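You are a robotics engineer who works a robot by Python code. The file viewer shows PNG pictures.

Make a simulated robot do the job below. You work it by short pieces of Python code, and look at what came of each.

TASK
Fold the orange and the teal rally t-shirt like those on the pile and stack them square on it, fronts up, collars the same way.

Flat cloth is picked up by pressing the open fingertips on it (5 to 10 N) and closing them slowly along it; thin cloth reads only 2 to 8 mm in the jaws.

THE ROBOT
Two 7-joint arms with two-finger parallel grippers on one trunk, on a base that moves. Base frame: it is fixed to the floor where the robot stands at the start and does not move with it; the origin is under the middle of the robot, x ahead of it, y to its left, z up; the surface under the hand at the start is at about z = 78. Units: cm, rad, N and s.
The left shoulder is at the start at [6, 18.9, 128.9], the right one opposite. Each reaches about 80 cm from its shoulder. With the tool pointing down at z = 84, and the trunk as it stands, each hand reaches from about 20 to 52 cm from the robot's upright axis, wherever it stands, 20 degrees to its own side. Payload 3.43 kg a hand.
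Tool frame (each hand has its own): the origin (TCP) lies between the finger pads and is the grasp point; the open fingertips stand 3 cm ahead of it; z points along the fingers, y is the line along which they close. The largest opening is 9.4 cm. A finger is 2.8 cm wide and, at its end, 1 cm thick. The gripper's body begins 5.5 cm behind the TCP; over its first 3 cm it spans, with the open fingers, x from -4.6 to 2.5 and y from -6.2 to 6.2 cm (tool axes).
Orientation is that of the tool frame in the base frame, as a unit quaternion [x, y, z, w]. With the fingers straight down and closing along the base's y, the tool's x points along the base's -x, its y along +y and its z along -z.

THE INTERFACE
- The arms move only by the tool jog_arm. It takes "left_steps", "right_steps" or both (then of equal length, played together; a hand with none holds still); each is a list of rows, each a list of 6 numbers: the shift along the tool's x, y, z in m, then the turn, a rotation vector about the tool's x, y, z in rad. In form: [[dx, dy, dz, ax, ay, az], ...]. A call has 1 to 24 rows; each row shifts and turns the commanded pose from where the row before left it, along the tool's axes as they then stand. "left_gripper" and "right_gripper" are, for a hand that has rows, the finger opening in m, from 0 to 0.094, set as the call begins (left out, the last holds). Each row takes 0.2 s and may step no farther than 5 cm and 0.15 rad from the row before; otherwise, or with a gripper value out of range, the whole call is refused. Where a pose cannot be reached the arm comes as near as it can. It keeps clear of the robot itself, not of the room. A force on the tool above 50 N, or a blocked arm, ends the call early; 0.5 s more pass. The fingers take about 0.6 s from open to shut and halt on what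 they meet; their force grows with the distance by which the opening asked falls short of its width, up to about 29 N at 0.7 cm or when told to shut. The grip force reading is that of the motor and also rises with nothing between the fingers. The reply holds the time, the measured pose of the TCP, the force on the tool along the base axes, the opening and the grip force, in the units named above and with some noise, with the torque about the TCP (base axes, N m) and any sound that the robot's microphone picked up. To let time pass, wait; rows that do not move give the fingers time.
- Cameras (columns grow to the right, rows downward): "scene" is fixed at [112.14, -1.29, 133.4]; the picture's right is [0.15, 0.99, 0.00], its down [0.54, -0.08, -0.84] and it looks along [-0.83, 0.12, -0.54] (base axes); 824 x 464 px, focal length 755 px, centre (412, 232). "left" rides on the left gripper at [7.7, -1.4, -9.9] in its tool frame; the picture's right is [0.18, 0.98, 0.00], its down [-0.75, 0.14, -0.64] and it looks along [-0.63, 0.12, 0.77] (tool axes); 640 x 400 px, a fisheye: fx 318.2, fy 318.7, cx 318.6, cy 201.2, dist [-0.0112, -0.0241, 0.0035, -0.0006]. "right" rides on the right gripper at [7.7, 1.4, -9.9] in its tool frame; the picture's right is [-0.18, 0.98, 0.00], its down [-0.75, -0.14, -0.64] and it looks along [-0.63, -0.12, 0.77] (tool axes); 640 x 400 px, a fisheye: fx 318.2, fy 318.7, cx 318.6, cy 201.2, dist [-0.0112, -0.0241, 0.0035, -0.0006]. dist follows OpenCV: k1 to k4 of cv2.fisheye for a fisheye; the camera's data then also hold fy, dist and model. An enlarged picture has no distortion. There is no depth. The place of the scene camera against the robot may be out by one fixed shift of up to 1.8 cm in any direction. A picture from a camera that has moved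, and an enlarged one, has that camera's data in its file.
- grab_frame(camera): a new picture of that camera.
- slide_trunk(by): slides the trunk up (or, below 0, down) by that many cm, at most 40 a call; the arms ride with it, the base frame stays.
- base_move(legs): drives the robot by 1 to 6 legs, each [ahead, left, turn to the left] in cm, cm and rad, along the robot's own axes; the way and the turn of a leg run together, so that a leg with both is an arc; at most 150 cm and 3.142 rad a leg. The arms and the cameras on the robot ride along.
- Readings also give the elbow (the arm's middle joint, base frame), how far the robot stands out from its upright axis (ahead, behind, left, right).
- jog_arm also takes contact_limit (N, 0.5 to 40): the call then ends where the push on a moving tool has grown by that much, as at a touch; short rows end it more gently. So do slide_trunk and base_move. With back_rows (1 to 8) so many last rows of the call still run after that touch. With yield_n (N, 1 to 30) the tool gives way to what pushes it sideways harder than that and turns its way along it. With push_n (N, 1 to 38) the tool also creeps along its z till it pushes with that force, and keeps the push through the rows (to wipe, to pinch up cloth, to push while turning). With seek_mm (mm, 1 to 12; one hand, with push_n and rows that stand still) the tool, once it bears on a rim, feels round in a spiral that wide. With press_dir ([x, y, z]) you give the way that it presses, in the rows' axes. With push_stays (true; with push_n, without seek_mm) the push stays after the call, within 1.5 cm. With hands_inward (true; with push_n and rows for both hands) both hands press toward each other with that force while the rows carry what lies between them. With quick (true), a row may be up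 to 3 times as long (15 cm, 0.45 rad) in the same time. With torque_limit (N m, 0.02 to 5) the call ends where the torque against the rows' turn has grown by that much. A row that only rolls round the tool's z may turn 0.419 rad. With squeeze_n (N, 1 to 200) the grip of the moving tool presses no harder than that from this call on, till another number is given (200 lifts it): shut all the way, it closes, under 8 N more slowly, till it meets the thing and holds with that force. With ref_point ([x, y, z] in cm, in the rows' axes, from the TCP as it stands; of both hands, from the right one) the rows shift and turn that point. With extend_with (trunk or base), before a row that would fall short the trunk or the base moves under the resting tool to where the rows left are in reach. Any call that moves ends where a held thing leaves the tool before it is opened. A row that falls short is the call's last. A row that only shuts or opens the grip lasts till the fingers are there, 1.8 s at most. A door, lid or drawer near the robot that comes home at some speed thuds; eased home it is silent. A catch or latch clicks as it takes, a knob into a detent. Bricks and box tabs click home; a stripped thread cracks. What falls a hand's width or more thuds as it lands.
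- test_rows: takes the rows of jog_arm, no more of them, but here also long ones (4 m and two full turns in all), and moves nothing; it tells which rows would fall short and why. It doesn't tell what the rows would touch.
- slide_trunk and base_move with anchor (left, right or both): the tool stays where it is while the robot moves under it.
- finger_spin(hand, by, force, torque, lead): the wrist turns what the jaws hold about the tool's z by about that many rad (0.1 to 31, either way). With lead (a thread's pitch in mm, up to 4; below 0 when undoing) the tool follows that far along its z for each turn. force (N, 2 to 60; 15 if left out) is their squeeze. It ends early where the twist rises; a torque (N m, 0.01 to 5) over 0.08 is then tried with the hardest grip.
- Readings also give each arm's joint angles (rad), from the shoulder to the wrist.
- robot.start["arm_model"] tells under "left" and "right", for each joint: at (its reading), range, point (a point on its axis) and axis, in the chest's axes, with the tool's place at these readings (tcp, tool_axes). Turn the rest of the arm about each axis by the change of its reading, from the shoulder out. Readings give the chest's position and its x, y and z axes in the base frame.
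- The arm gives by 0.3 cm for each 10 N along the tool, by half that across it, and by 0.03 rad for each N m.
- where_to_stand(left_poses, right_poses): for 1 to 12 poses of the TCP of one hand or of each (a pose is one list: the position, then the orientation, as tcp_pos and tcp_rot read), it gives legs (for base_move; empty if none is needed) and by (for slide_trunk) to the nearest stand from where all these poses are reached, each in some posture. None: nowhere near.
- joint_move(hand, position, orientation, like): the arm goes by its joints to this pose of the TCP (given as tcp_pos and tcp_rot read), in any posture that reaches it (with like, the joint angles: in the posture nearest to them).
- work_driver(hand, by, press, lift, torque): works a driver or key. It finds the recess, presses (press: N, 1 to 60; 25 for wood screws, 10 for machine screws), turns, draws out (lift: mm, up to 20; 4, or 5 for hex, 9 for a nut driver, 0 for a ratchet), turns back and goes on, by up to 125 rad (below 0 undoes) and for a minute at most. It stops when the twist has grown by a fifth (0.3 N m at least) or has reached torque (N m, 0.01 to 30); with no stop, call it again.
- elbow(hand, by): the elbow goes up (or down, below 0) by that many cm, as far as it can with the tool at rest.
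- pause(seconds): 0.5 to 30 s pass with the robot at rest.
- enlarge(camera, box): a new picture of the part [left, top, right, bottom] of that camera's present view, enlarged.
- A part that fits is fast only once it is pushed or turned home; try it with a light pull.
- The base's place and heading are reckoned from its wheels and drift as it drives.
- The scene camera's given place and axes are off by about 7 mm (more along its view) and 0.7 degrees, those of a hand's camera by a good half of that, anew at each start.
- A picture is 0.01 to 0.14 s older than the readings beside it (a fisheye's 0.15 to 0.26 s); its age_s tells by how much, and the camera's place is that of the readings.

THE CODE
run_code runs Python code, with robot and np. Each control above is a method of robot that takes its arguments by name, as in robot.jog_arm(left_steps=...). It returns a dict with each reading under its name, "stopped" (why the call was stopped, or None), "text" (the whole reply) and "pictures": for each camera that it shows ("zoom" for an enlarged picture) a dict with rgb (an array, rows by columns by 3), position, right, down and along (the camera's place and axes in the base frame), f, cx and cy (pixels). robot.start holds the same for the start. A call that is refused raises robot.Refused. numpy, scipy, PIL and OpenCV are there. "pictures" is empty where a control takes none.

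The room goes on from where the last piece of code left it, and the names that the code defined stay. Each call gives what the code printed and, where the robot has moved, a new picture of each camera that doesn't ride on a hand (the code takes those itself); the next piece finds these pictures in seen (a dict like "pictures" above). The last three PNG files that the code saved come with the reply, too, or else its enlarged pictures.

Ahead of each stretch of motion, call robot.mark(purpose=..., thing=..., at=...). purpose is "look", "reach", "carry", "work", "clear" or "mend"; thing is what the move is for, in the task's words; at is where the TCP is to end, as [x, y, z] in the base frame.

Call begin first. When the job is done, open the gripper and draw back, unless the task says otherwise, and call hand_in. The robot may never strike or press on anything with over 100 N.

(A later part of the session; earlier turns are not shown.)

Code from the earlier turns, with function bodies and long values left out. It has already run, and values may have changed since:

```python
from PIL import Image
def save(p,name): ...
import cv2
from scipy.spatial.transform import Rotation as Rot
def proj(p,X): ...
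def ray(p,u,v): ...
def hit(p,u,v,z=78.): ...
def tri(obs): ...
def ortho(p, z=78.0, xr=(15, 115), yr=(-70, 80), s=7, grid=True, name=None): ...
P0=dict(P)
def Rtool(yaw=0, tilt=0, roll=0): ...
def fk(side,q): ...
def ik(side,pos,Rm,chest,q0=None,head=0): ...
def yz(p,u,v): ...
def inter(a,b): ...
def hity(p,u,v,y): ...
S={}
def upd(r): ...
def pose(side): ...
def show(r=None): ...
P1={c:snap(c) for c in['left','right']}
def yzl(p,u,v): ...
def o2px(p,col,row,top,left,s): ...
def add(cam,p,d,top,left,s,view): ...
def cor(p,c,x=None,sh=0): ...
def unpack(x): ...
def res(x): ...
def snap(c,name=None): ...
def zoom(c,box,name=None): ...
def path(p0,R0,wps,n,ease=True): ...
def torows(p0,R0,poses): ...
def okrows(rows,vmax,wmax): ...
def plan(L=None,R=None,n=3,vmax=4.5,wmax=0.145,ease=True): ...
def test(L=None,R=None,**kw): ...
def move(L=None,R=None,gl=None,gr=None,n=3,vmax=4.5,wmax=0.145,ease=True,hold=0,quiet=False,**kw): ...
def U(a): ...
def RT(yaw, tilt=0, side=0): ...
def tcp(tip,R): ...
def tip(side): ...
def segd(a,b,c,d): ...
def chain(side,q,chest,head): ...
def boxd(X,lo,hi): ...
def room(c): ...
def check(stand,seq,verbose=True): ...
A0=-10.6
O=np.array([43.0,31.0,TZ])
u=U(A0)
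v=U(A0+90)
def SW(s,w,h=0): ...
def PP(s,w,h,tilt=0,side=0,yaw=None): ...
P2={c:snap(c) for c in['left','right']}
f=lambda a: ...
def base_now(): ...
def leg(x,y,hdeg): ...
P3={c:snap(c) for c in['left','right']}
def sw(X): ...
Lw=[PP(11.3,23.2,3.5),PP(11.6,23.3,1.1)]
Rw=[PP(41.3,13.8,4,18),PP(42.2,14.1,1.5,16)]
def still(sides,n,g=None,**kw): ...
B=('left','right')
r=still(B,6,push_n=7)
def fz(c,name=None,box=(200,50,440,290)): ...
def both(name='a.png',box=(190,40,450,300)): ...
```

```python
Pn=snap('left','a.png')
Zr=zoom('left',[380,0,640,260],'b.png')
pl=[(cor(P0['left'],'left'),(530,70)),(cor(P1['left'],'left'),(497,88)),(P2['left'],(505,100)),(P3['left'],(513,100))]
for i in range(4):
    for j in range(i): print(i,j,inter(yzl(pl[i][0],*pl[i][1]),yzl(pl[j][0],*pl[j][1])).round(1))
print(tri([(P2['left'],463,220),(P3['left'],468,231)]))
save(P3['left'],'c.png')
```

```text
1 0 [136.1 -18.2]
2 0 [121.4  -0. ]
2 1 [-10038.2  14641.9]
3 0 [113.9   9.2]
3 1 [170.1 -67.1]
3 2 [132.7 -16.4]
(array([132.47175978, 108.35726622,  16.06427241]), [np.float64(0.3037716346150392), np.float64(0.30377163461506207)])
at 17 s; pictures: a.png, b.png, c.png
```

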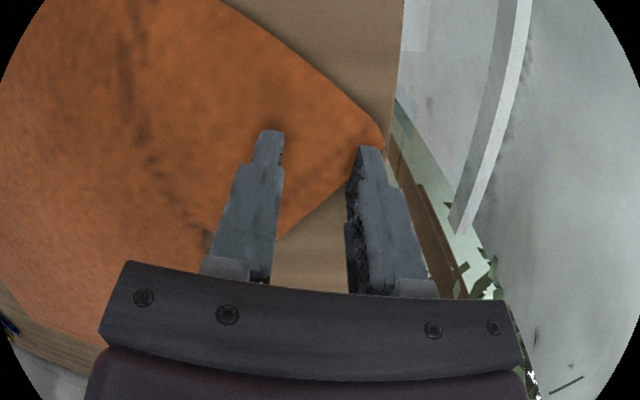

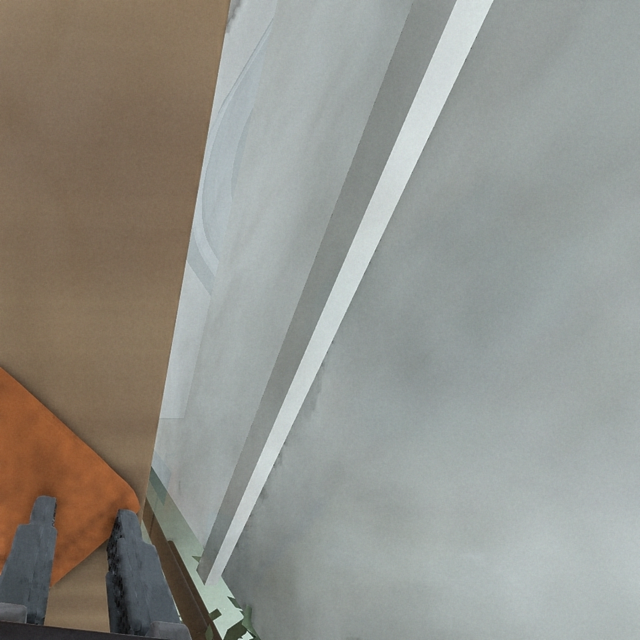

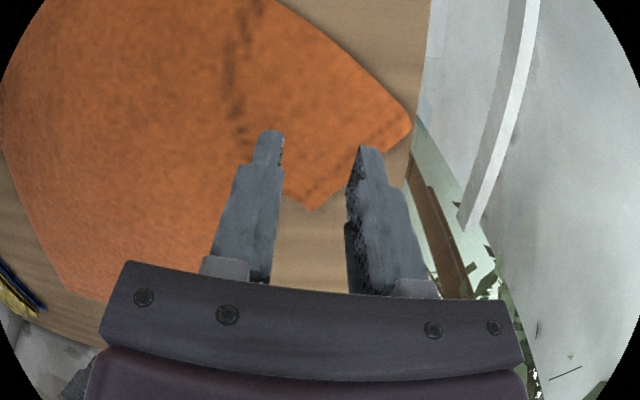

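```python
robot.mark(purpose='mend',thing='orange t-shirt, left sleeve (gripper touched the glass pane)',at=list(PP(12,21.9,0.8)[0]))
r=move([PP(12,21.9,0.9)],None,n=2)
if abs(S['left_ft_force'][1])<3:
    robot.mark(purpose='reach',thing='orange t-shirt, left sleeve and hem corner',at=list(PP(12,21.9,0)[0]))
    r=still(B,7,push_n=7); show(r); print(tip('left'),tip('right'))
Zs=both()
```

```text
left [58.69 50.78 81.94] z [-0.   -0.03 -1.  ] y [ 0.18  0.98 -0.03] F [-0.2, -0.1, 0.4] gap 3.22 g 0.0 elb [46.21, 45.5, 126.6] q [-0.21  1.14  0.35  1.25  0.06  0.41 -0.67]
right [86.65 37.36 81.36] z [ 0.27 -0.05 -0.96] y [ 0.18  0.98 -0.  ] F [-0.5, -0.6, 3.1] gap 3.2 g 0.2 elb [64.32, 23.31, 117.31] q [-0.09  1.5   0.23  0.58 -0.35  0.69  1.18]
base [25.08, 13.79, 0.648] chest [25.41, 14.09, 121.62] t 17.8
err {'left': (array([-0.13,  0.46, -0.16]), 0.03)}
left [58.7  50.71 81.41] z [ 0.01 -0.03 -1.  ] y [ 0.18  0.98 -0.03] F [-1.5, -0.3, 7.4] gap 3.22 g 0.0 elb [46.19, 45.61, 126.01] q [-0.21  1.15  0.36  1.24  0.08  0.4  -0.69]
right [86.65 37.36 81.35] z [ 0.27 -0.05 -0.96] y [ 0.19  0.98 -0.  ] F [-0.4, -0.7, 5.8] gap 3.2 g 0.1 elb [64.3, 23.3, 116.91] q [-0.09  1.52  0.22  0.56 -0.35  0.7   1.17]
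base [25.09, 13.77, 0.648] chest [25.29, 13.98, 121.62] t 19.4
[58.71515937 50.61225562 78.41163107] [87.46445184 37.20047624 78.46708128]
at 20 s; pictures: scene, a.png
```

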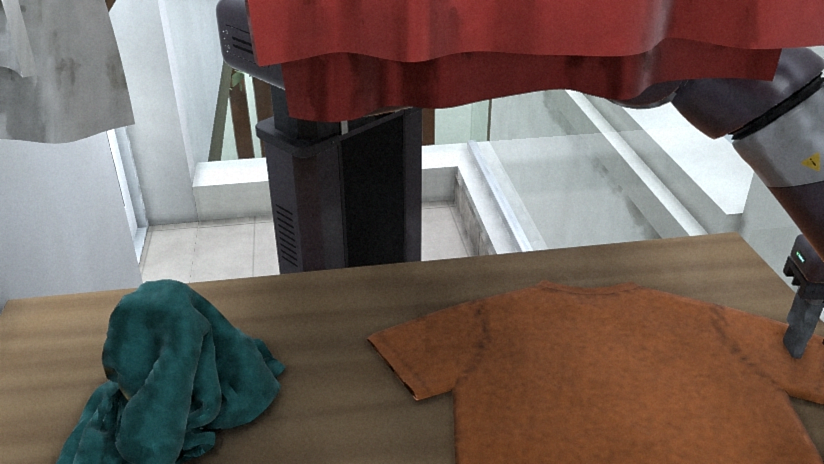

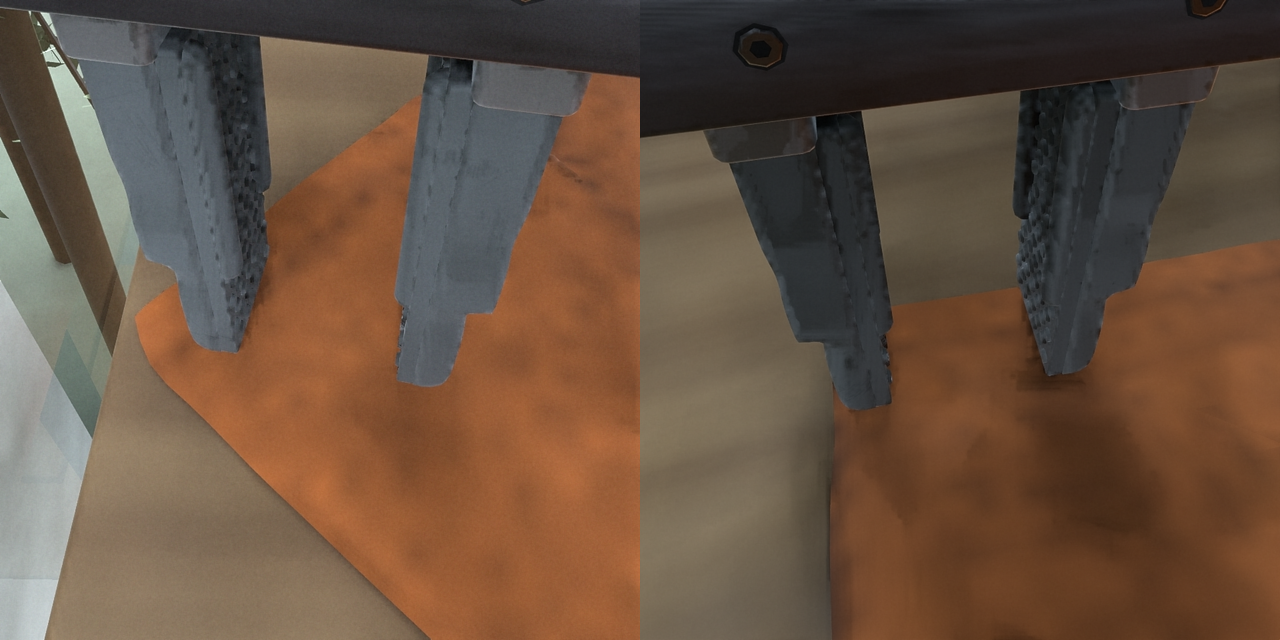

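```python
robot.mark(purpose='work',thing='orange t-shirt, pinch the left edge',at=list(pose('left')[0]))
p,R=pose('left'); rv=(R.inv()*RT(A0)).as_rotvec()
r=upd(robot.jog_arm(left_steps=[[0,0,0]+[float(a) for a in rv]]+[[0.]*6]*6,right_steps=[[0.]*6]*7,left_gripper=0,right_gripper=0,push_n=7,squeeze_n=7.5)); show(r)
Zs=both()
```

```text
left [58.8  50.71 81.38] z [-0. -0. -1.] y [ 0.19  0.98 -0.  ] F [0.1, 0.4, 8.4] gap 0.21 g 14.8 elb [46.4, 45.11, 126.11] q [-0.22  1.15  0.36  1.24  0.    0.39 -0.61]
right [86.74 37.38 81.36] z [ 0.27 -0.05 -0.96] y [ 0.18  0.98 -0.  ] F [0.2, 0.4, 8.3] gap 0.44 g 15.5 elb [64.28, 23.29, 116.98] q [-0.09  1.51  0.22  0.57 -0.35  0.7   1.17]
base [25.09, 13.77, 0.648] chest [25.32, 13.98, 121.62] t 21.8
at 22 s; pictures: scene, a.png
```

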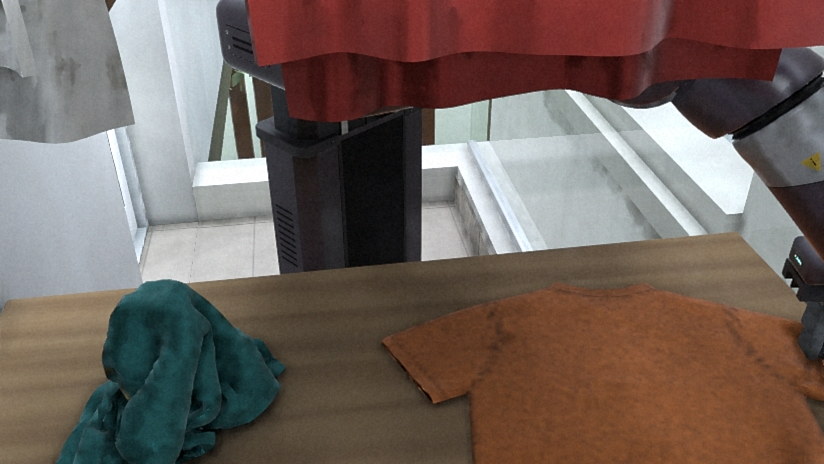

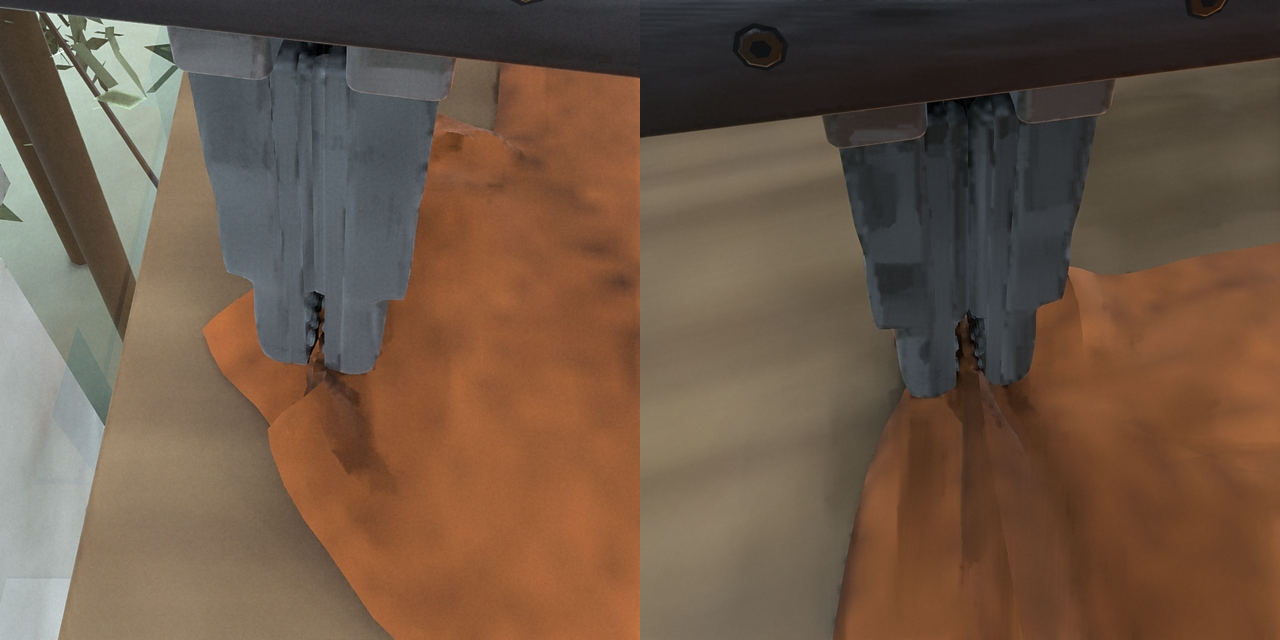

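```python
Ps=snap('scene')
def sortho(p,name,s_rng=(-6,50),w_rng=(-30,30),sc=14,z=78.5,ret=False):
    ss=np.arange(s_rng[1],s_rng[0],-1/sc); ws=np.arange(w_rng[1],w_rng[0],-1/sc)
    Sg,Wg=np.meshgrid(ss,ws,indexing='ij')
    X=O+Sg[...,None]*u+Wg[...,None]*v; X[...,2]=z
    uv=proj(p,X).astype(np.float32); im=cv2.remap(p['rgb'],uv[...,0],uv[...,1],cv2.INTER_CUBIC); ov=im.copy()
    for x in range(int(np.ceil(s_rng[0]/5)*5),int(s_rng[1])+1,5):
        r_=int(round((s_rng[1]-x)*sc)); cv2.line(ov,(0,r_),(im.shape[1],r_),(255,255,255),1)
    for y in range(int(np.ceil(w_rng[0]/5)*5),int(w_rng[1])+1,5):
        c=int(round((w_rng[1]-y)*sc)); cv2.line(ov,(c,0),(c,im.shape[0]),(255,255,255),1)
    im=cv2.addWeighted(im,0.8,ov,0.2,0)
    for x in range(int(np.ceil(s_rng[0]/5)*5),int(s_rng[1])+1,5):
        cv2.putText(im,str(x),(2,int(round((s_rng[1]-x)*sc))-2),0,0.45,(255,255,0),1)
    for y in range(int(np.ceil(w_rng[0]/5)*5),int(w_rng[1])+1,5):
        cv2.putText(im,str(y),(int(round((w_rng[1]-y)*sc))+2,12),0,0.45,(255,255,0),1)
    if name: Image.fromarray(im).save(name)
    if ret: return im
Zs=zoom('scene',[340,200,824,464]); sortho(Zs,'a.png',s_rng=(-6,30))
Pr=snap('right'); sortho(Pr,'b.png',s_rng=(25,50))
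print(sw(tip('left')),sw(tip('right')))
```

```text
[11.9 22.3] [42.6 14.3]
at 22 s; pictures: a.png, b.png
```

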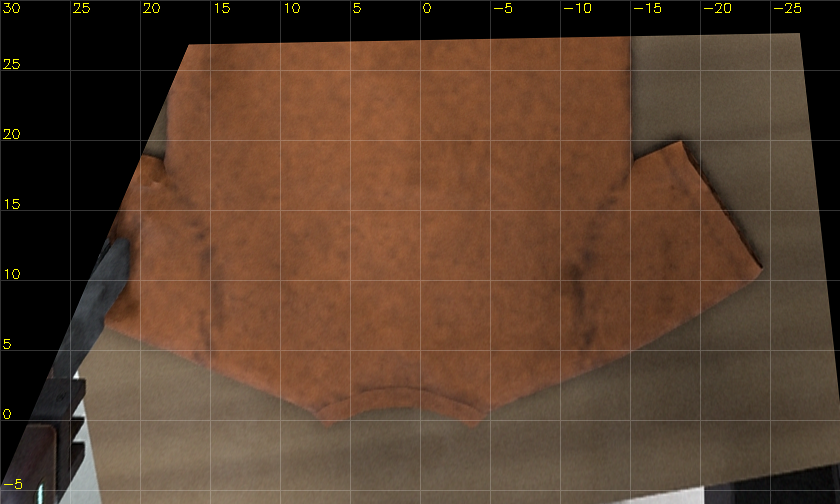

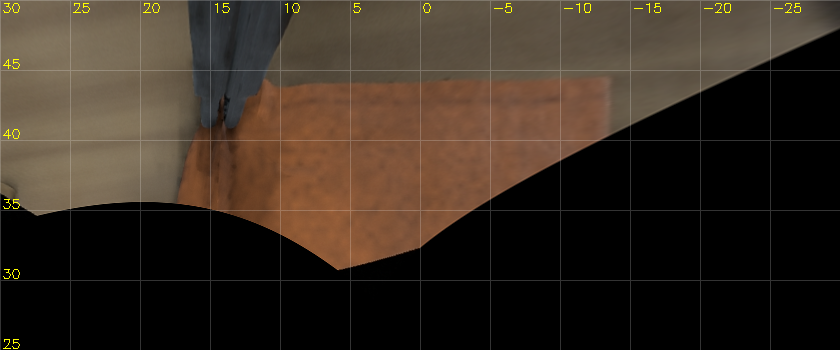

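```python
def arc(s,w0,w1,hmax,hend,tilt,side1,n=6,side0=0,h0=0.2):
    out=[]
    for a in np.linspace(0,np.pi,n+1)[1:]:
        f=(1-np.cos(a))/2
        h=hmax*np.sin(a)*(1-0.0)+h0*(1-f)+hend*f**2
        out.append(PP(s,w0+(w1-w0)*f,h,tilt,side0+(side1-side0)*f))
    return out
Lw=arc(11.9,22.3,-1.2,9.0,1.7,0,30); Rw=arc(42.6,14.3,7.2,2.9,1.8,16,32,h0=0.4)
test(Lw,Rw,vmax=2.5,wmax=0.07)
check((25.3,14,37.1,121.6),list(zip(Lw,Rw)))
```

```text
18 rows; every row is in reach
l e0.0/0.00 q[-0.3  1.   0.4  1.4 -0.1  0.4 -0.5] poleL 25 | r e0.0/0.00 q[-0.1  1.4  0.3  0.7 -0.3  0.6  1.2] line 11 | arms 24
l e0.0/0.00 q[-0.4  0.8  0.6  1.5 -0.4  0.3 -0.1] line 25 | r e0.0/0.00 q[-0.   1.2  0.4  0.8 -0.3  0.4  1.2] line 10 | arms 22
l e0.0/0.00 q[-0.6  0.6  0.9  1.4 -0.7  0.4  0.5] line 27 | r e0.0/0.00 q[ 0.   1.1  0.5  1.  -0.1  0.1  0.9] line 9 | arms 20
l e0.0/0.00 q[-0.9  0.5  1.   1.3 -0.9  0.5  0.9] line 29 | r e0.0/0.00 q[ 0.1  1.2  0.3  1.4 -0.7 -0.2  1.5] line 9 | arms 18
l e0.0/0.00 q[-1.   0.7  1.   1.2 -0.9  0.6  1. ] line 31 | r e0.0/0.00 q[ 0.2  1.2  0.3  1.4 -0.6 -0.4  1.4] line 9 | arms 16
l e0.0/0.00 q[-1.1  0.9  1.   1.  -0.9  0.7  1.1] shelf 33 | r e0.0/0.00 q[ 0.2  1.2  0.4  1.4 -0.6 -0.4  1.4] line 9 | arms 16
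at 22 s; pictures: scene
```

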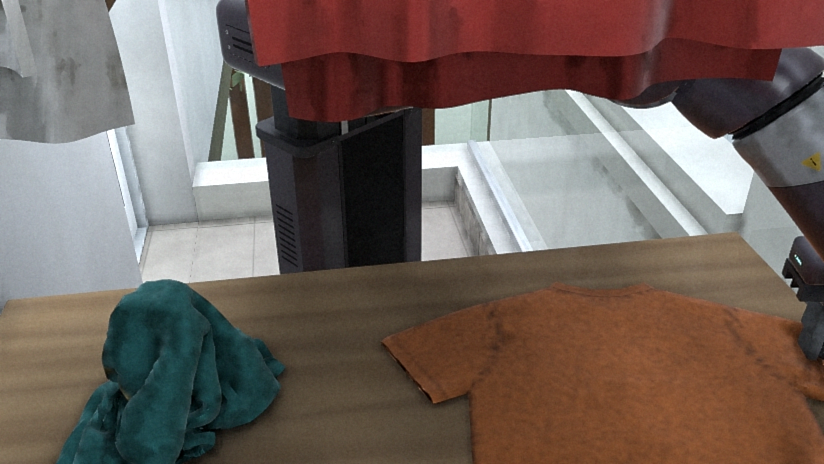

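```python
robot.mark(purpose='work',thing='orange t-shirt, fold the left side in',at=list(Lw[-1][0]))
r=move(Lw,Rw,vmax=2.5,wmax=0.07,squeeze_n=200)
print(sw(tip('left')),sw(tip('right')),tip('left')[2],tip('right')[2])
Image.fromarray(np.hstack([snap(c)['rgb'][::-1,::-1] for c in B])).save('a.png')
Zs=zoom('scene',[340,160,824,464]); sortho(Zs,'b.png',s_rng=(-6,30))
```

```text
left [54.12 26.14 82.27] z [ 0.09  0.49 -0.87] y [0.16 0.85 0.5 ] F [0.3, -0.2, 0.4] gap 0.21 g 14.9 elb [42.71, 20.79, 125.69] q [-1.1   0.86  0.92  1.1  -0.93  0.64  1.13]
right [85.04 28.69 82.09] z [ 0.36  0.45 -0.82] y [0.16 0.83 0.53] F [-0.5, 0.6, 0.5] gap 0.36 g 28.5 elb [59.43, 11.0, 118.0] q [ 0.21  0.87  1.56  0.03  1.14  0.29 -0.34]
base [25.09, 13.77, 0.648] chest [25.4, 13.87, 121.44] t 26.3
err {'left': (array([-0.08, -0.02, -0.23]), 0.005), 'right': (array([-0.06, -0.2 , -0.36]), 0.006)}
[11.8 -1.2] [42.6  7. ] 79.66629278365367 79.64489626116061
at 26 s; pictures: scene, a.png, b.png
```

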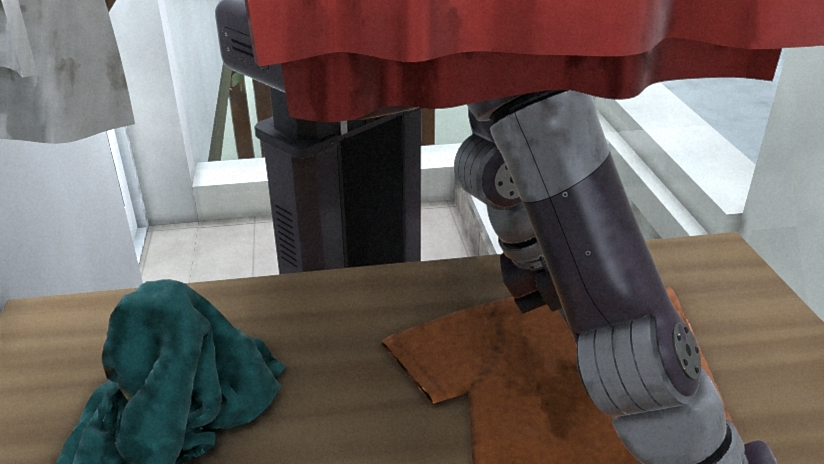

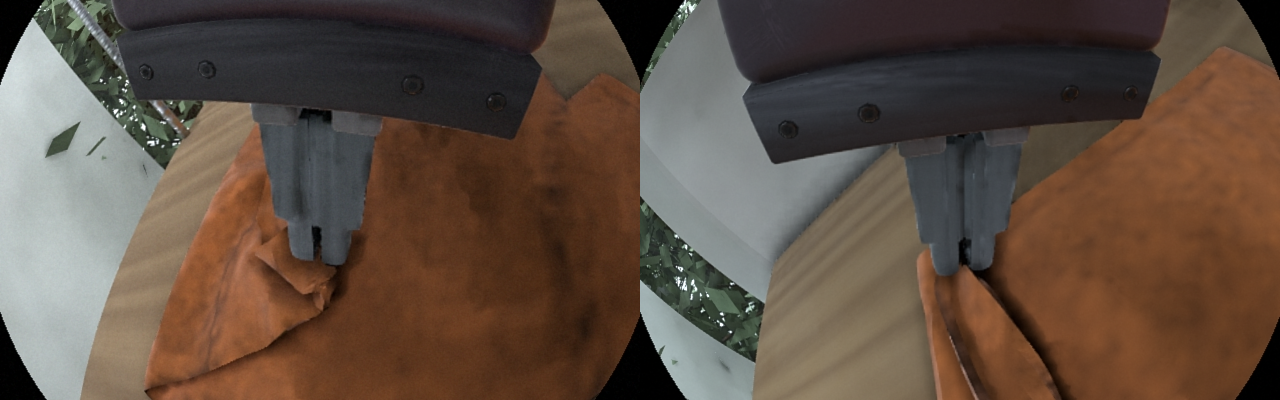

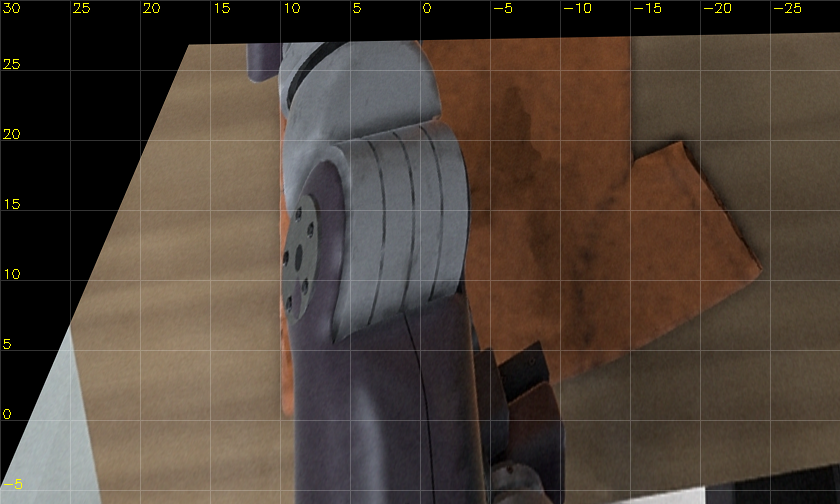

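```python
Zs=both('a.png',box=(130,0,500,200))
Image.fromarray(np.hstack([sortho(snap('left'),None,s_rng=(-4,22),w_rng=(-10,16),sc=22,z=78.8,ret=True),sortho(snap('right'),None,s_rng=(24,50),w_rng=(-10,16),sc=22,z=78.8,ret=True)])).save('b.png')
```

```text
at 26 s; pictures: a.png, b.png
```

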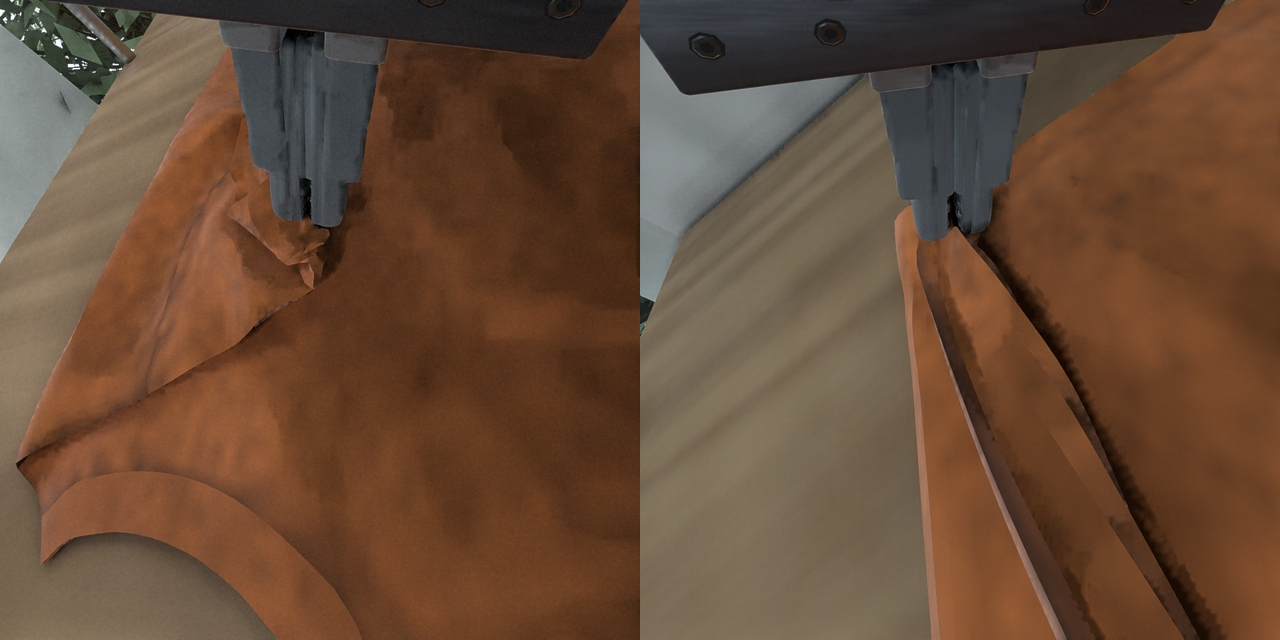

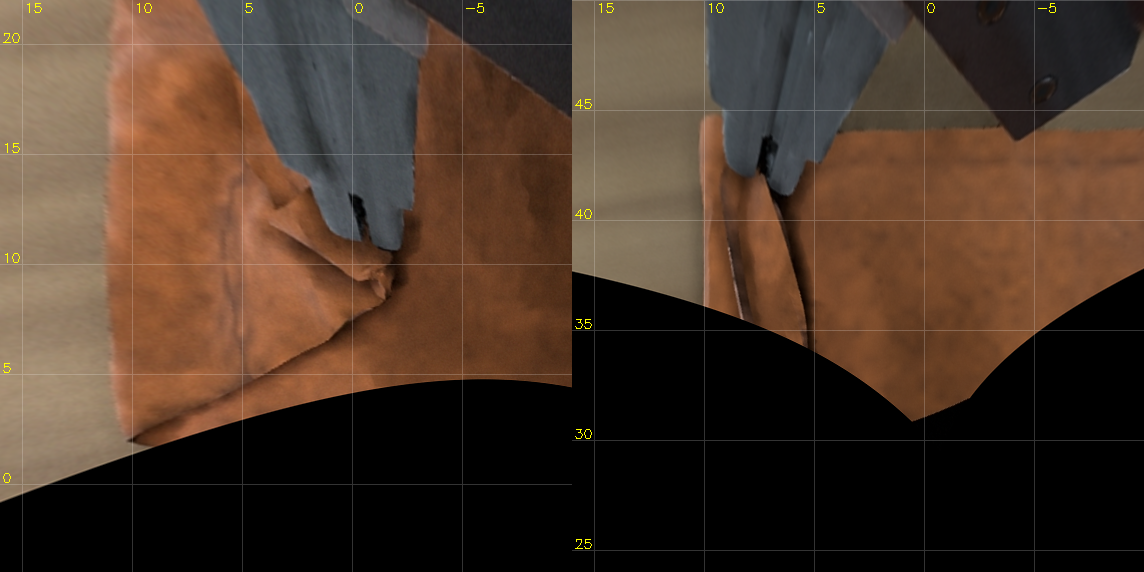

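```python
Lw=[PP(11.8,-2.0,1.9,0,28),PP(11.8,-6,2.0,0,15),PP(11.8,-9,5,0,8)]; Rw=[PP(42.4,6.2,2.0,16,30),PP(42.4,2,2.0,16,15),PP(42.2,-1,5,16,8)]
robot.mark(purpose='clear',thing='orange t-shirt, left side',at=list(Lw[-1][0]))
r=move(Lw,Rw,gl=3.2,gr=3.2,vmax=1.8,wmax=0.08)
Image.fromarray(np.hstack([snap(c)['rgb'][::-1,::-1] for c in B])).save('a.png')
Image.fromarray(np.hstack([sortho(snap('left'),None,s_rng=(-4,22),w_rng=(-10,16),sc=22,z=78.8,ret=True),sortho(snap('right'),None,s_rng=(24,50),w_rng=(-10,16),sc=22,z=78.8,ret=True)])).save('b.png')
```

```text
left [52.71 19.68 86.08] z [ 0.03  0.14 -0.99] y [0.18 0.97 0.14] F [0.0, -0.1, 0.0] gap 3.2 g 0.0 elb [42.43, 21.39, 131.98] q [-1.09  0.7   0.8   1.36 -0.44  0.33  0.68]
right [83.42 22.02 86.01] z [ 0.3   0.08 -0.95] y [0.18 0.97 0.14] F [-0.2, 0.3, -0.1] gap 3.17 g 0.0 elb [67.99, 15.81, 131.41] q [ 0.18  1.02  0.29  1.57  0.86 -0.08 -0.2 ]
base [25.09, 13.77, 0.648] chest [25.43, 13.89, 121.97] t 29.1
err {'left': (array([-0.16,  0.11, -0.09]), 0.004), 'right': (array([ 0.01,  0.01, -0.05]), 0.002)}
at 29 s; pictures: scene, a.png, b.png
```

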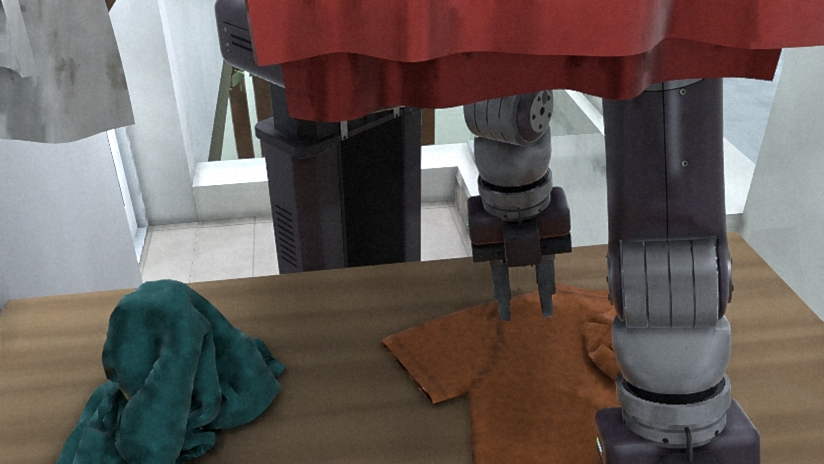

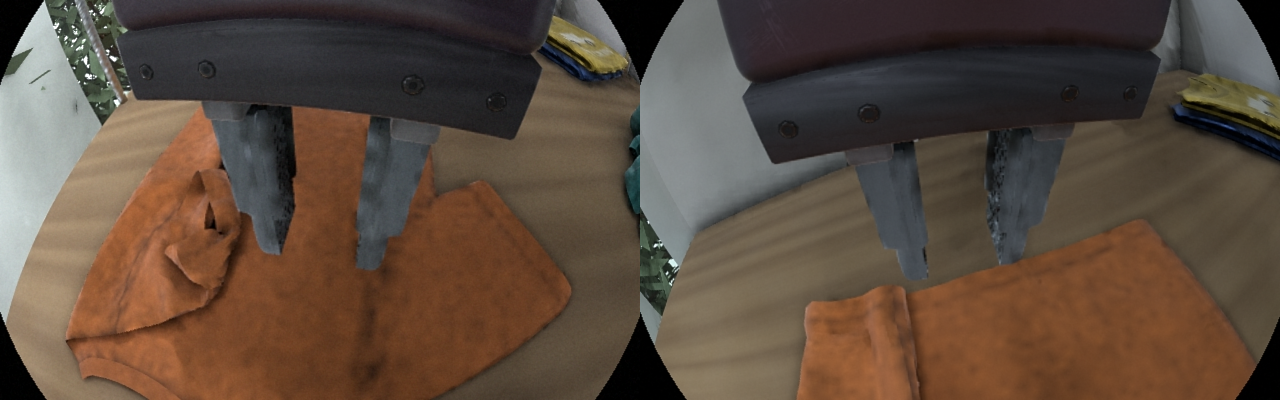

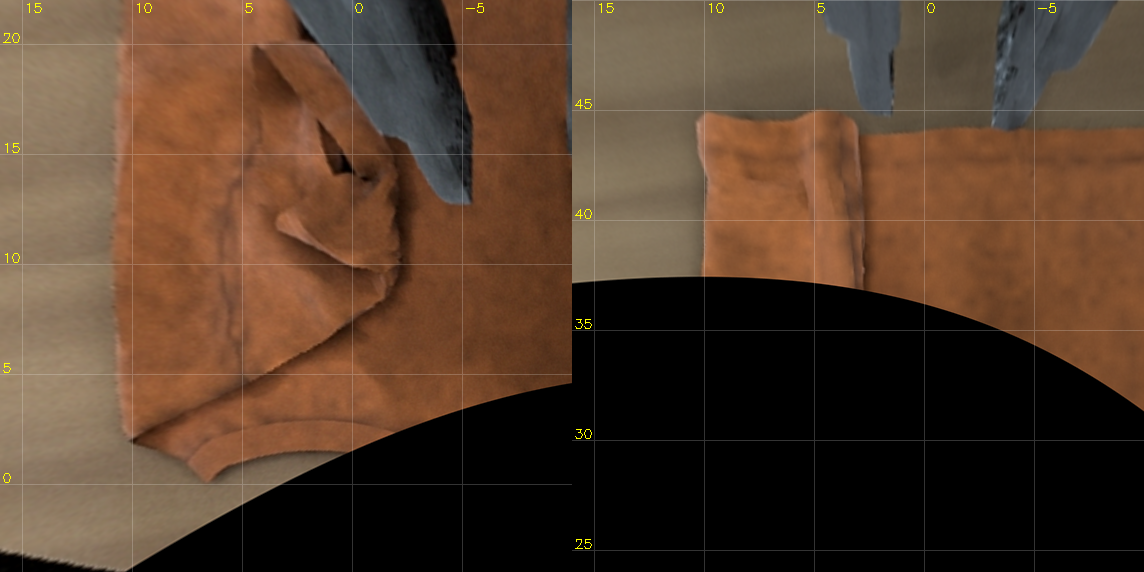

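```python
Za=zoom('left',[360,70,520,260]); Zb=zoom('scene',[540,270,700,420])
Image.fromarray(np.hstack([Za['rgb'][::-1,::-1],cv2.resize(Zb['rgb'],(int(Zb['rgb'].shape[1]*640/Zb['rgb'].shape[0]),640))])).save('a.png')
print(Zb['rgb'].shape)
```

```text
(464, 824, 3)
at 29 s; pictures: a.png
```

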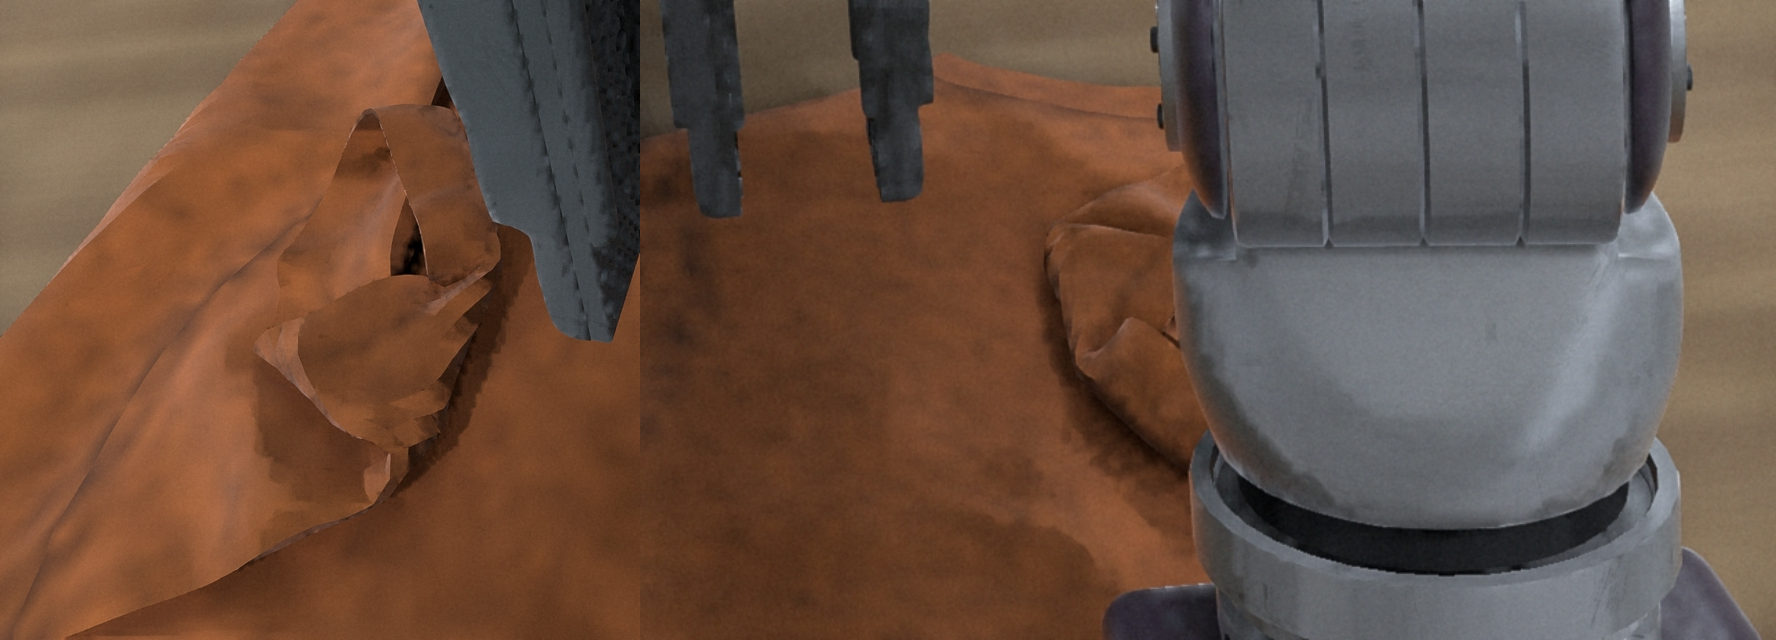

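```python
seqR=[(PP(11.6,-21.6,0),PP(42.2,-12.3,0,16)),(PP(11.6,-7.4,11,0,-15),PP(42.2,-7.4,4,16,-15)),(PP(11.6,6,2,0,-30),PP(42.2,-2.5,2,16,-30))]
for st in [(25.3,14,37,121.6),(20,15,30,121.6),(18,16,25,121.6),(17,16,32,121.6),(20,17,20,121.6)]:
    print(st); check(st,seqR)
Lw=[PP(12.2,0,5.0,0,6),PP(12.3,7.0,3.0,0,6),PP(12.3,7.2,1.15,0,6)]
robot.mark(purpose='work',thing='orange t-shirt, smooth the left sleeve',at=list(PP(12.3,-12,3)[0]))
r=move(Lw,None,vmax=3.5,quiet=True); print(tip('left'),S['left_ft_force'])
Lw=[PP(12.3,-7,1.15,0,6),PP(12.0,-12,4,0,3)]
r=move(Lw,None,vmax=2.0)
Image.fromarray(snap('left')['rgb'][::-1,::-1]).save('a.png')
sortho(snap('left'),'b.png',s_rng=(-4,26),w_rng=(-26,16),sc=20,z=78.8)
```

```text
(25.3, 14, 37, 121.6)
l e0.0/0.00 q[-1.3  1.   0.7  1.1  0.   0.3  0.5] shelf 25 | r e0.0/0.00 q[ 0.4  1.1  0.4  1.6  0.7 -0.2 -0.2] line 9 | arms 10
l e0.0/0.00 q[-0.8  0.4  1.1  1.3  0.6  0.5 -0.6] line 28 | r e0.0/0.00 q[ 0.1  1.2  0.1  1.6  2.1 -0.4 -1.5] line 8 | arms 20
l e0.0/0.00 q[-0.3  0.9  0.9  0.8  0.6  0.8 -1.1] poleL 26 | r e0.0/0.00 q[-0.   1.5 -0.1  1.1  2.4 -0.9 -1.8] line 11 | arms 25
(20, 15, 30, 121.6)
l e0.0/0.00 q[-1.2  1.1  0.6  1.   0.   0.4  0.5] shelf 26 | r e0.0/0.00 q[ 0.3  1.4 -0.1  1.6  1.8 -0.1 -1.4] line 12 | arms 12
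l e0.0/0.00 q[-0.7  0.5  1.   1.2  0.5  0.5 -0.5] line 28 | r e0.0/0.00 q[ 0.1  1.4 -0.2  1.4  2.4 -0.6 -1.9] line 11 | arms 18
l e0.0/0.00 q[-0.2  1.   0.8  0.8  0.6  0.8 -1. ] poleL 26 | r e0.0/0.00 q[-0.1  2.  -0.2  0.3  2.6 -1.3 -2.2] shelf 17 | arms 23
(18, 16, 25, 121.6)
l e0.0/0.00 q[-1.1  1.1  0.6  1.   0.   0.5  0.5] shelf 26 | r e0.0/0.00 q[ 0.2  1.4 -0.1  1.4  2.5 -0.2 -2.1] line 13 | arms 12
l e0.0/0.00 q[-0.6  0.5  0.9  1.2  0.5  0.5 -0.5] line 28 | r e0.0/0.00 q[ 0.   1.5 -0.2  1.2  2.5 -0.7 -2.1] line 12 | arms 16
l e0.0/0.00 q[-0.2  1.   0.8  0.8  0.7  0.8 -1. ] poleL 26 | r e1.3/0.07 q[-0.1  1.9 -0.2  0.3  2.5 -1.2 -2.2] shelf 17 | arms 23
(17, 16, 32, 121.6)
l e0.0/0.00 q[-1.2  1.2  0.5  0.9  0.   0.6  0.4] shelf 26 | r e0.0/0.00 q[ 0.3  1.4 -0.1  1.5  2.3 -0.2 -2. ] line 13 | arms 12
l e0.0/0.00 q[-0.7  0.7  0.8  1.2  0.5  0.6 -0.4] line 28 | r e0.0/0.00 q[ 0.1  1.5 -0.2  1.3  2.5 -0.6 -2. ] line 12 | arms 17
l e0.0/0.00 q[-0.3  1.2  0.6  0.8  0.6  0.9 -0.9] poleL 26 | r e0.6/0.03 q[-0.   2.  -0.2  0.3  2.5 -1.2 -2.2] line 18 | arms 23
(20, 17, 20, 121.6)
l e0.0/0.00 q[-1.1  1.   0.7  1.1  0.   0.4  0.6] shelf 26 | r e0.0/0.00 q[ 0.1  1.4 -0.1  1.4  2.4 -0.2 -2. ] line 13 | arms 11
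l e0.0/0.00 q[-0.6  0.4  1.1  1.2  0.6  0.5 -0.5] line 28 | r e0.0/0.00 q[-0.1  1.5 -0.2  1.2  2.5 -0.6 -2. ] line 12 | arms 17
l e0.0/0.00 q[-0.1  0.9  1.   0.8  0.7  0.8 -1. ] poleL 26 | r e1.1/0.06 q[-0.2  1.9 -0.2  0.3  2.5 -1.2 -2.2] shelf 17 | arms 23
[56.4636945  35.78002978 79.397602  ] [0.2, 0.1, 0.6]
left [52.52 16.86 85.26] z [ 0.01  0.05 -1.  ] y [0.18 0.98 0.05] F [0.1, 0.0, 0.2] gap 3.2 g 0.0 elb [42.8, 20.5, 131.4] q [-1.11  0.77  0.74  1.37 -0.18  0.28  0.45]
right [83.41 22.   86.01] z [ 0.3   0.08 -0.95] y [0.18 0.97 0.14] F [-0.4, 0.4, -0.2] gap 3.17 g 0.1 elb [67.99, 15.81, 131.41] q [ 0.18  1.02  0.29  1.57  0.86 -0.08 -0.2 ]
base [25.09, 13.77, 0.648] chest [25.42, 13.85, 121.97] t 34.2
err {'left': (array([-0.04,  0.02,  0.06]), 0.002)}
at 34 s; pictures: scene, a.png, b.png
```

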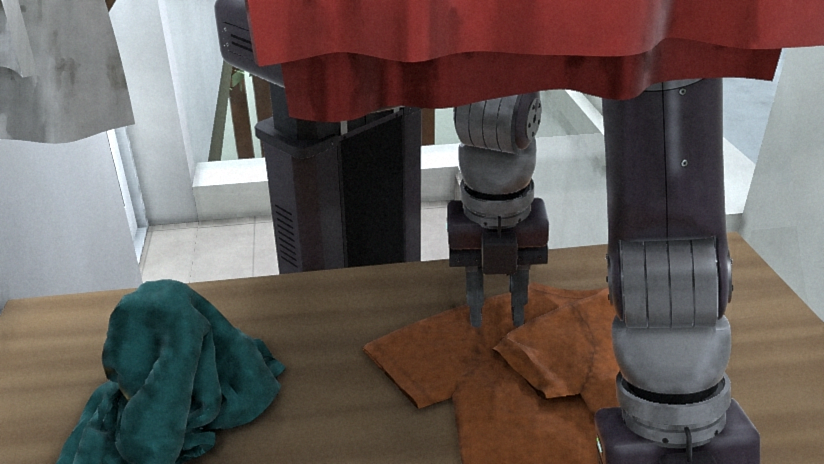

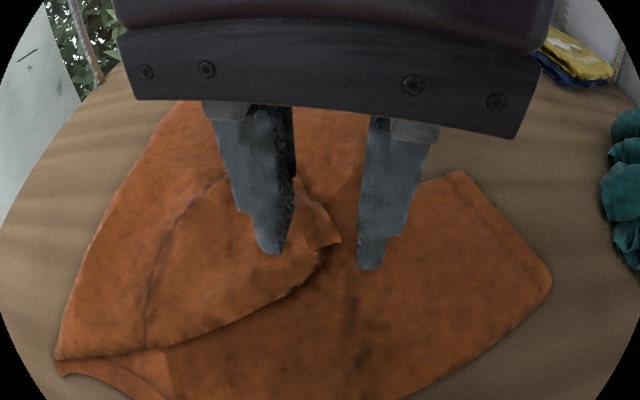

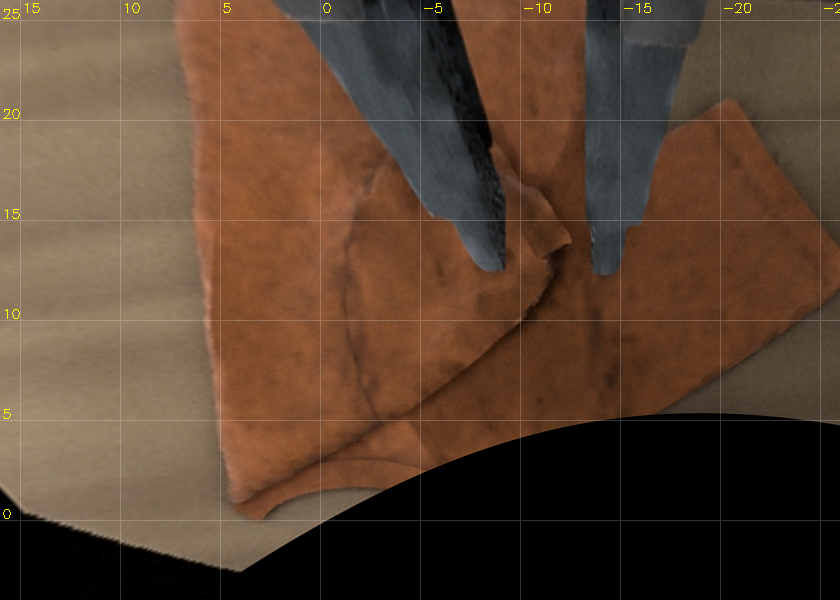

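```python
Zs=zoom('scene',[340,160,824,464]); a=sortho(Zs,None,s_rng=(-6,30),w_rng=(-30,15),sc=18,z=78.6,ret=True); Image.fromarray(a).save('a.png')
sortho(snap('right'),'b.png',s_rng=(28,50),w_rng=(-30,15),sc=18,z=78.6)
sortho(zoom('left',[280,0,640,300]),'c.png',s_rng=(-6,46),w_rng=(-30,15),sc=16,z=78.7)
```

```text
at 34 s; pictures: a.png, b.png, c.png
```

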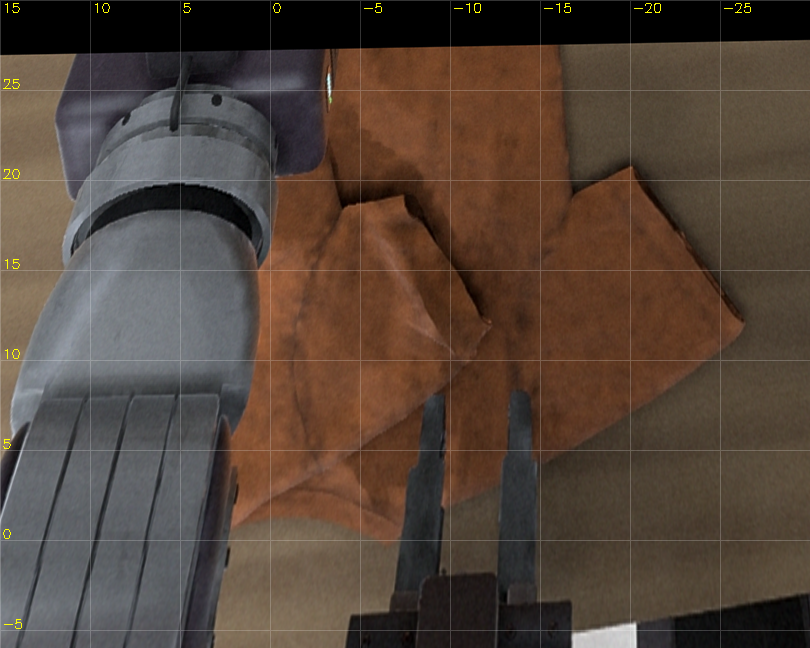

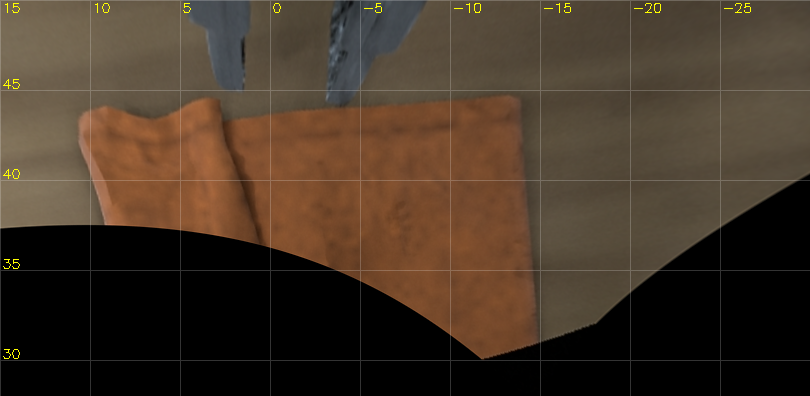

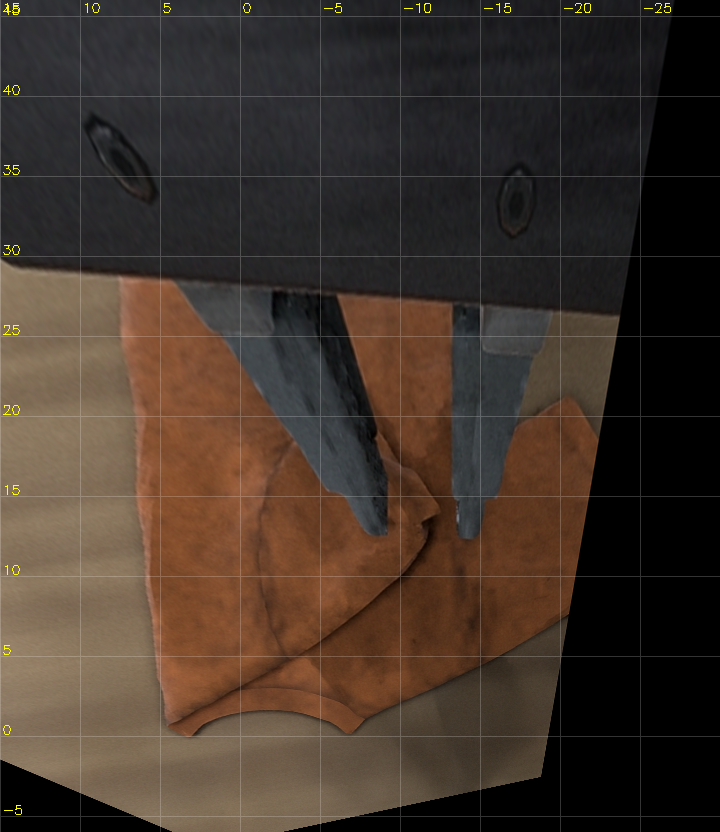

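```python
pts={'tip':SW(12.6,-11.8),'fold10':SW(10,5.9),'fold19':SW(19,6.5),'fold28':SW(28,7.5),'fold43':SW(43,10.3),'Rt':SW(11.8,-26.4),'Ra':SW(19,-16.8),'Rh':SW(44.6,-14.3),'cuff':SW(19.3,-7.5),'top':SW(7,-7)}
O=SW(0.55,-1.75); A0=-5.4; u=U(A0); v=U(A0+90)
print({k:sw(x) for k,x in pts.items()})
Lw=[PP(11.6,-7.4,3),PP(11.6,-7.4,1.3)]
robot.mark(purpose='mend',thing='orange t-shirt, left flap dragged too far',at=list(Lw[-1][0]))
r=move(Lw,None,vmax=2.5,quiet=True)
r=still(['left'],5,push_n=3); print(tip('left'),S['left_ft_force'])
Z=fz('left','a.png',box=(170,30,470,300))
```

```text
{'tip': array([ 11.1, -11.1]), 'fold10': array([10.1,  6.8]), 'fold19': array([19.1,  6.5]), 'fold28': array([28.2,  6.7]), 'fold43': array([43.4,  8.2]), 'Rt': array([  9. , -25.6]), 'Ra': array([ 17. , -16.7]), 'Rh': array([ 42.7, -16.5]), 'cuff': array([18.2, -7.4]), 'top': array([ 5.9, -5.8])}
[54.03832509 20.72660199 79.05002998] [0.1, 0.1, 1.1]
at 38 s; pictures: scene, a.png
```

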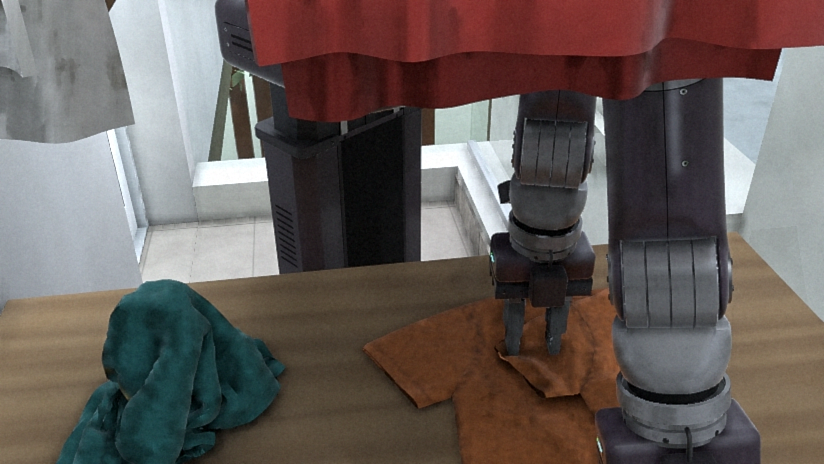

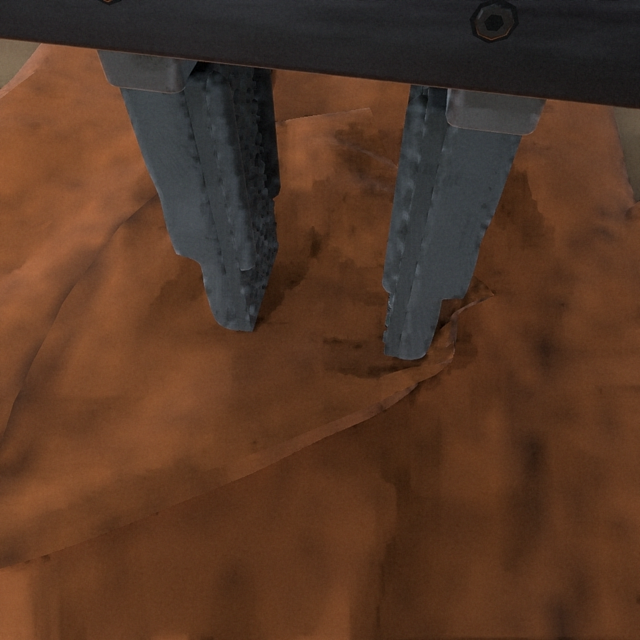

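```python
r=still(['left'],6,g=0,push_n=2,squeeze_n=7.5); print(tip('left'),S['left_ft_force'],S['left_finger_gap'])
Za=fz('left',box=(170,30,470,300))
r=move([PP(11.6,-6.0,4.0)],None,vmax=1.5)
Zb=fz('left',box=(170,30,470,300))
Image.fromarray(np.hstack([Za['rgb'][::-1,::-1],Zb['rgb'][::-1,::-1]])).save('a.png')
```

```text
[54.10400726 20.71028194 78.820006  ] [-0.2, 0.0, 1.6] 0.18
left [54.19 22.19 85.1 ] z [-0.  0. -1.] y [ 0.09  1.   -0.  ] F [0.1, 0.0, 0.1] gap 0.18 g 12.5 elb [44.61, 24.92, 131.51] q [-0.93  0.77  0.73  1.4  -0.    0.24  0.19]
right [83.43 22.02 86.02] z [ 0.3   0.08 -0.95] y [0.18 0.97 0.14] F [-0.3, 0.1, 0.0] gap 3.17 g 0.0 elb [67.99, 15.81, 131.41] q [ 0.18  1.02  0.29  1.57  0.86 -0.08 -0.2 ]
base [25.09, 13.77, 0.648] chest [25.44, 13.9, 121.96] t 44.9
err {'left': (array([-0.01,  0.08, -0.1 ]), 0.002)}
at 45 s; pictures: scene, a.png
```

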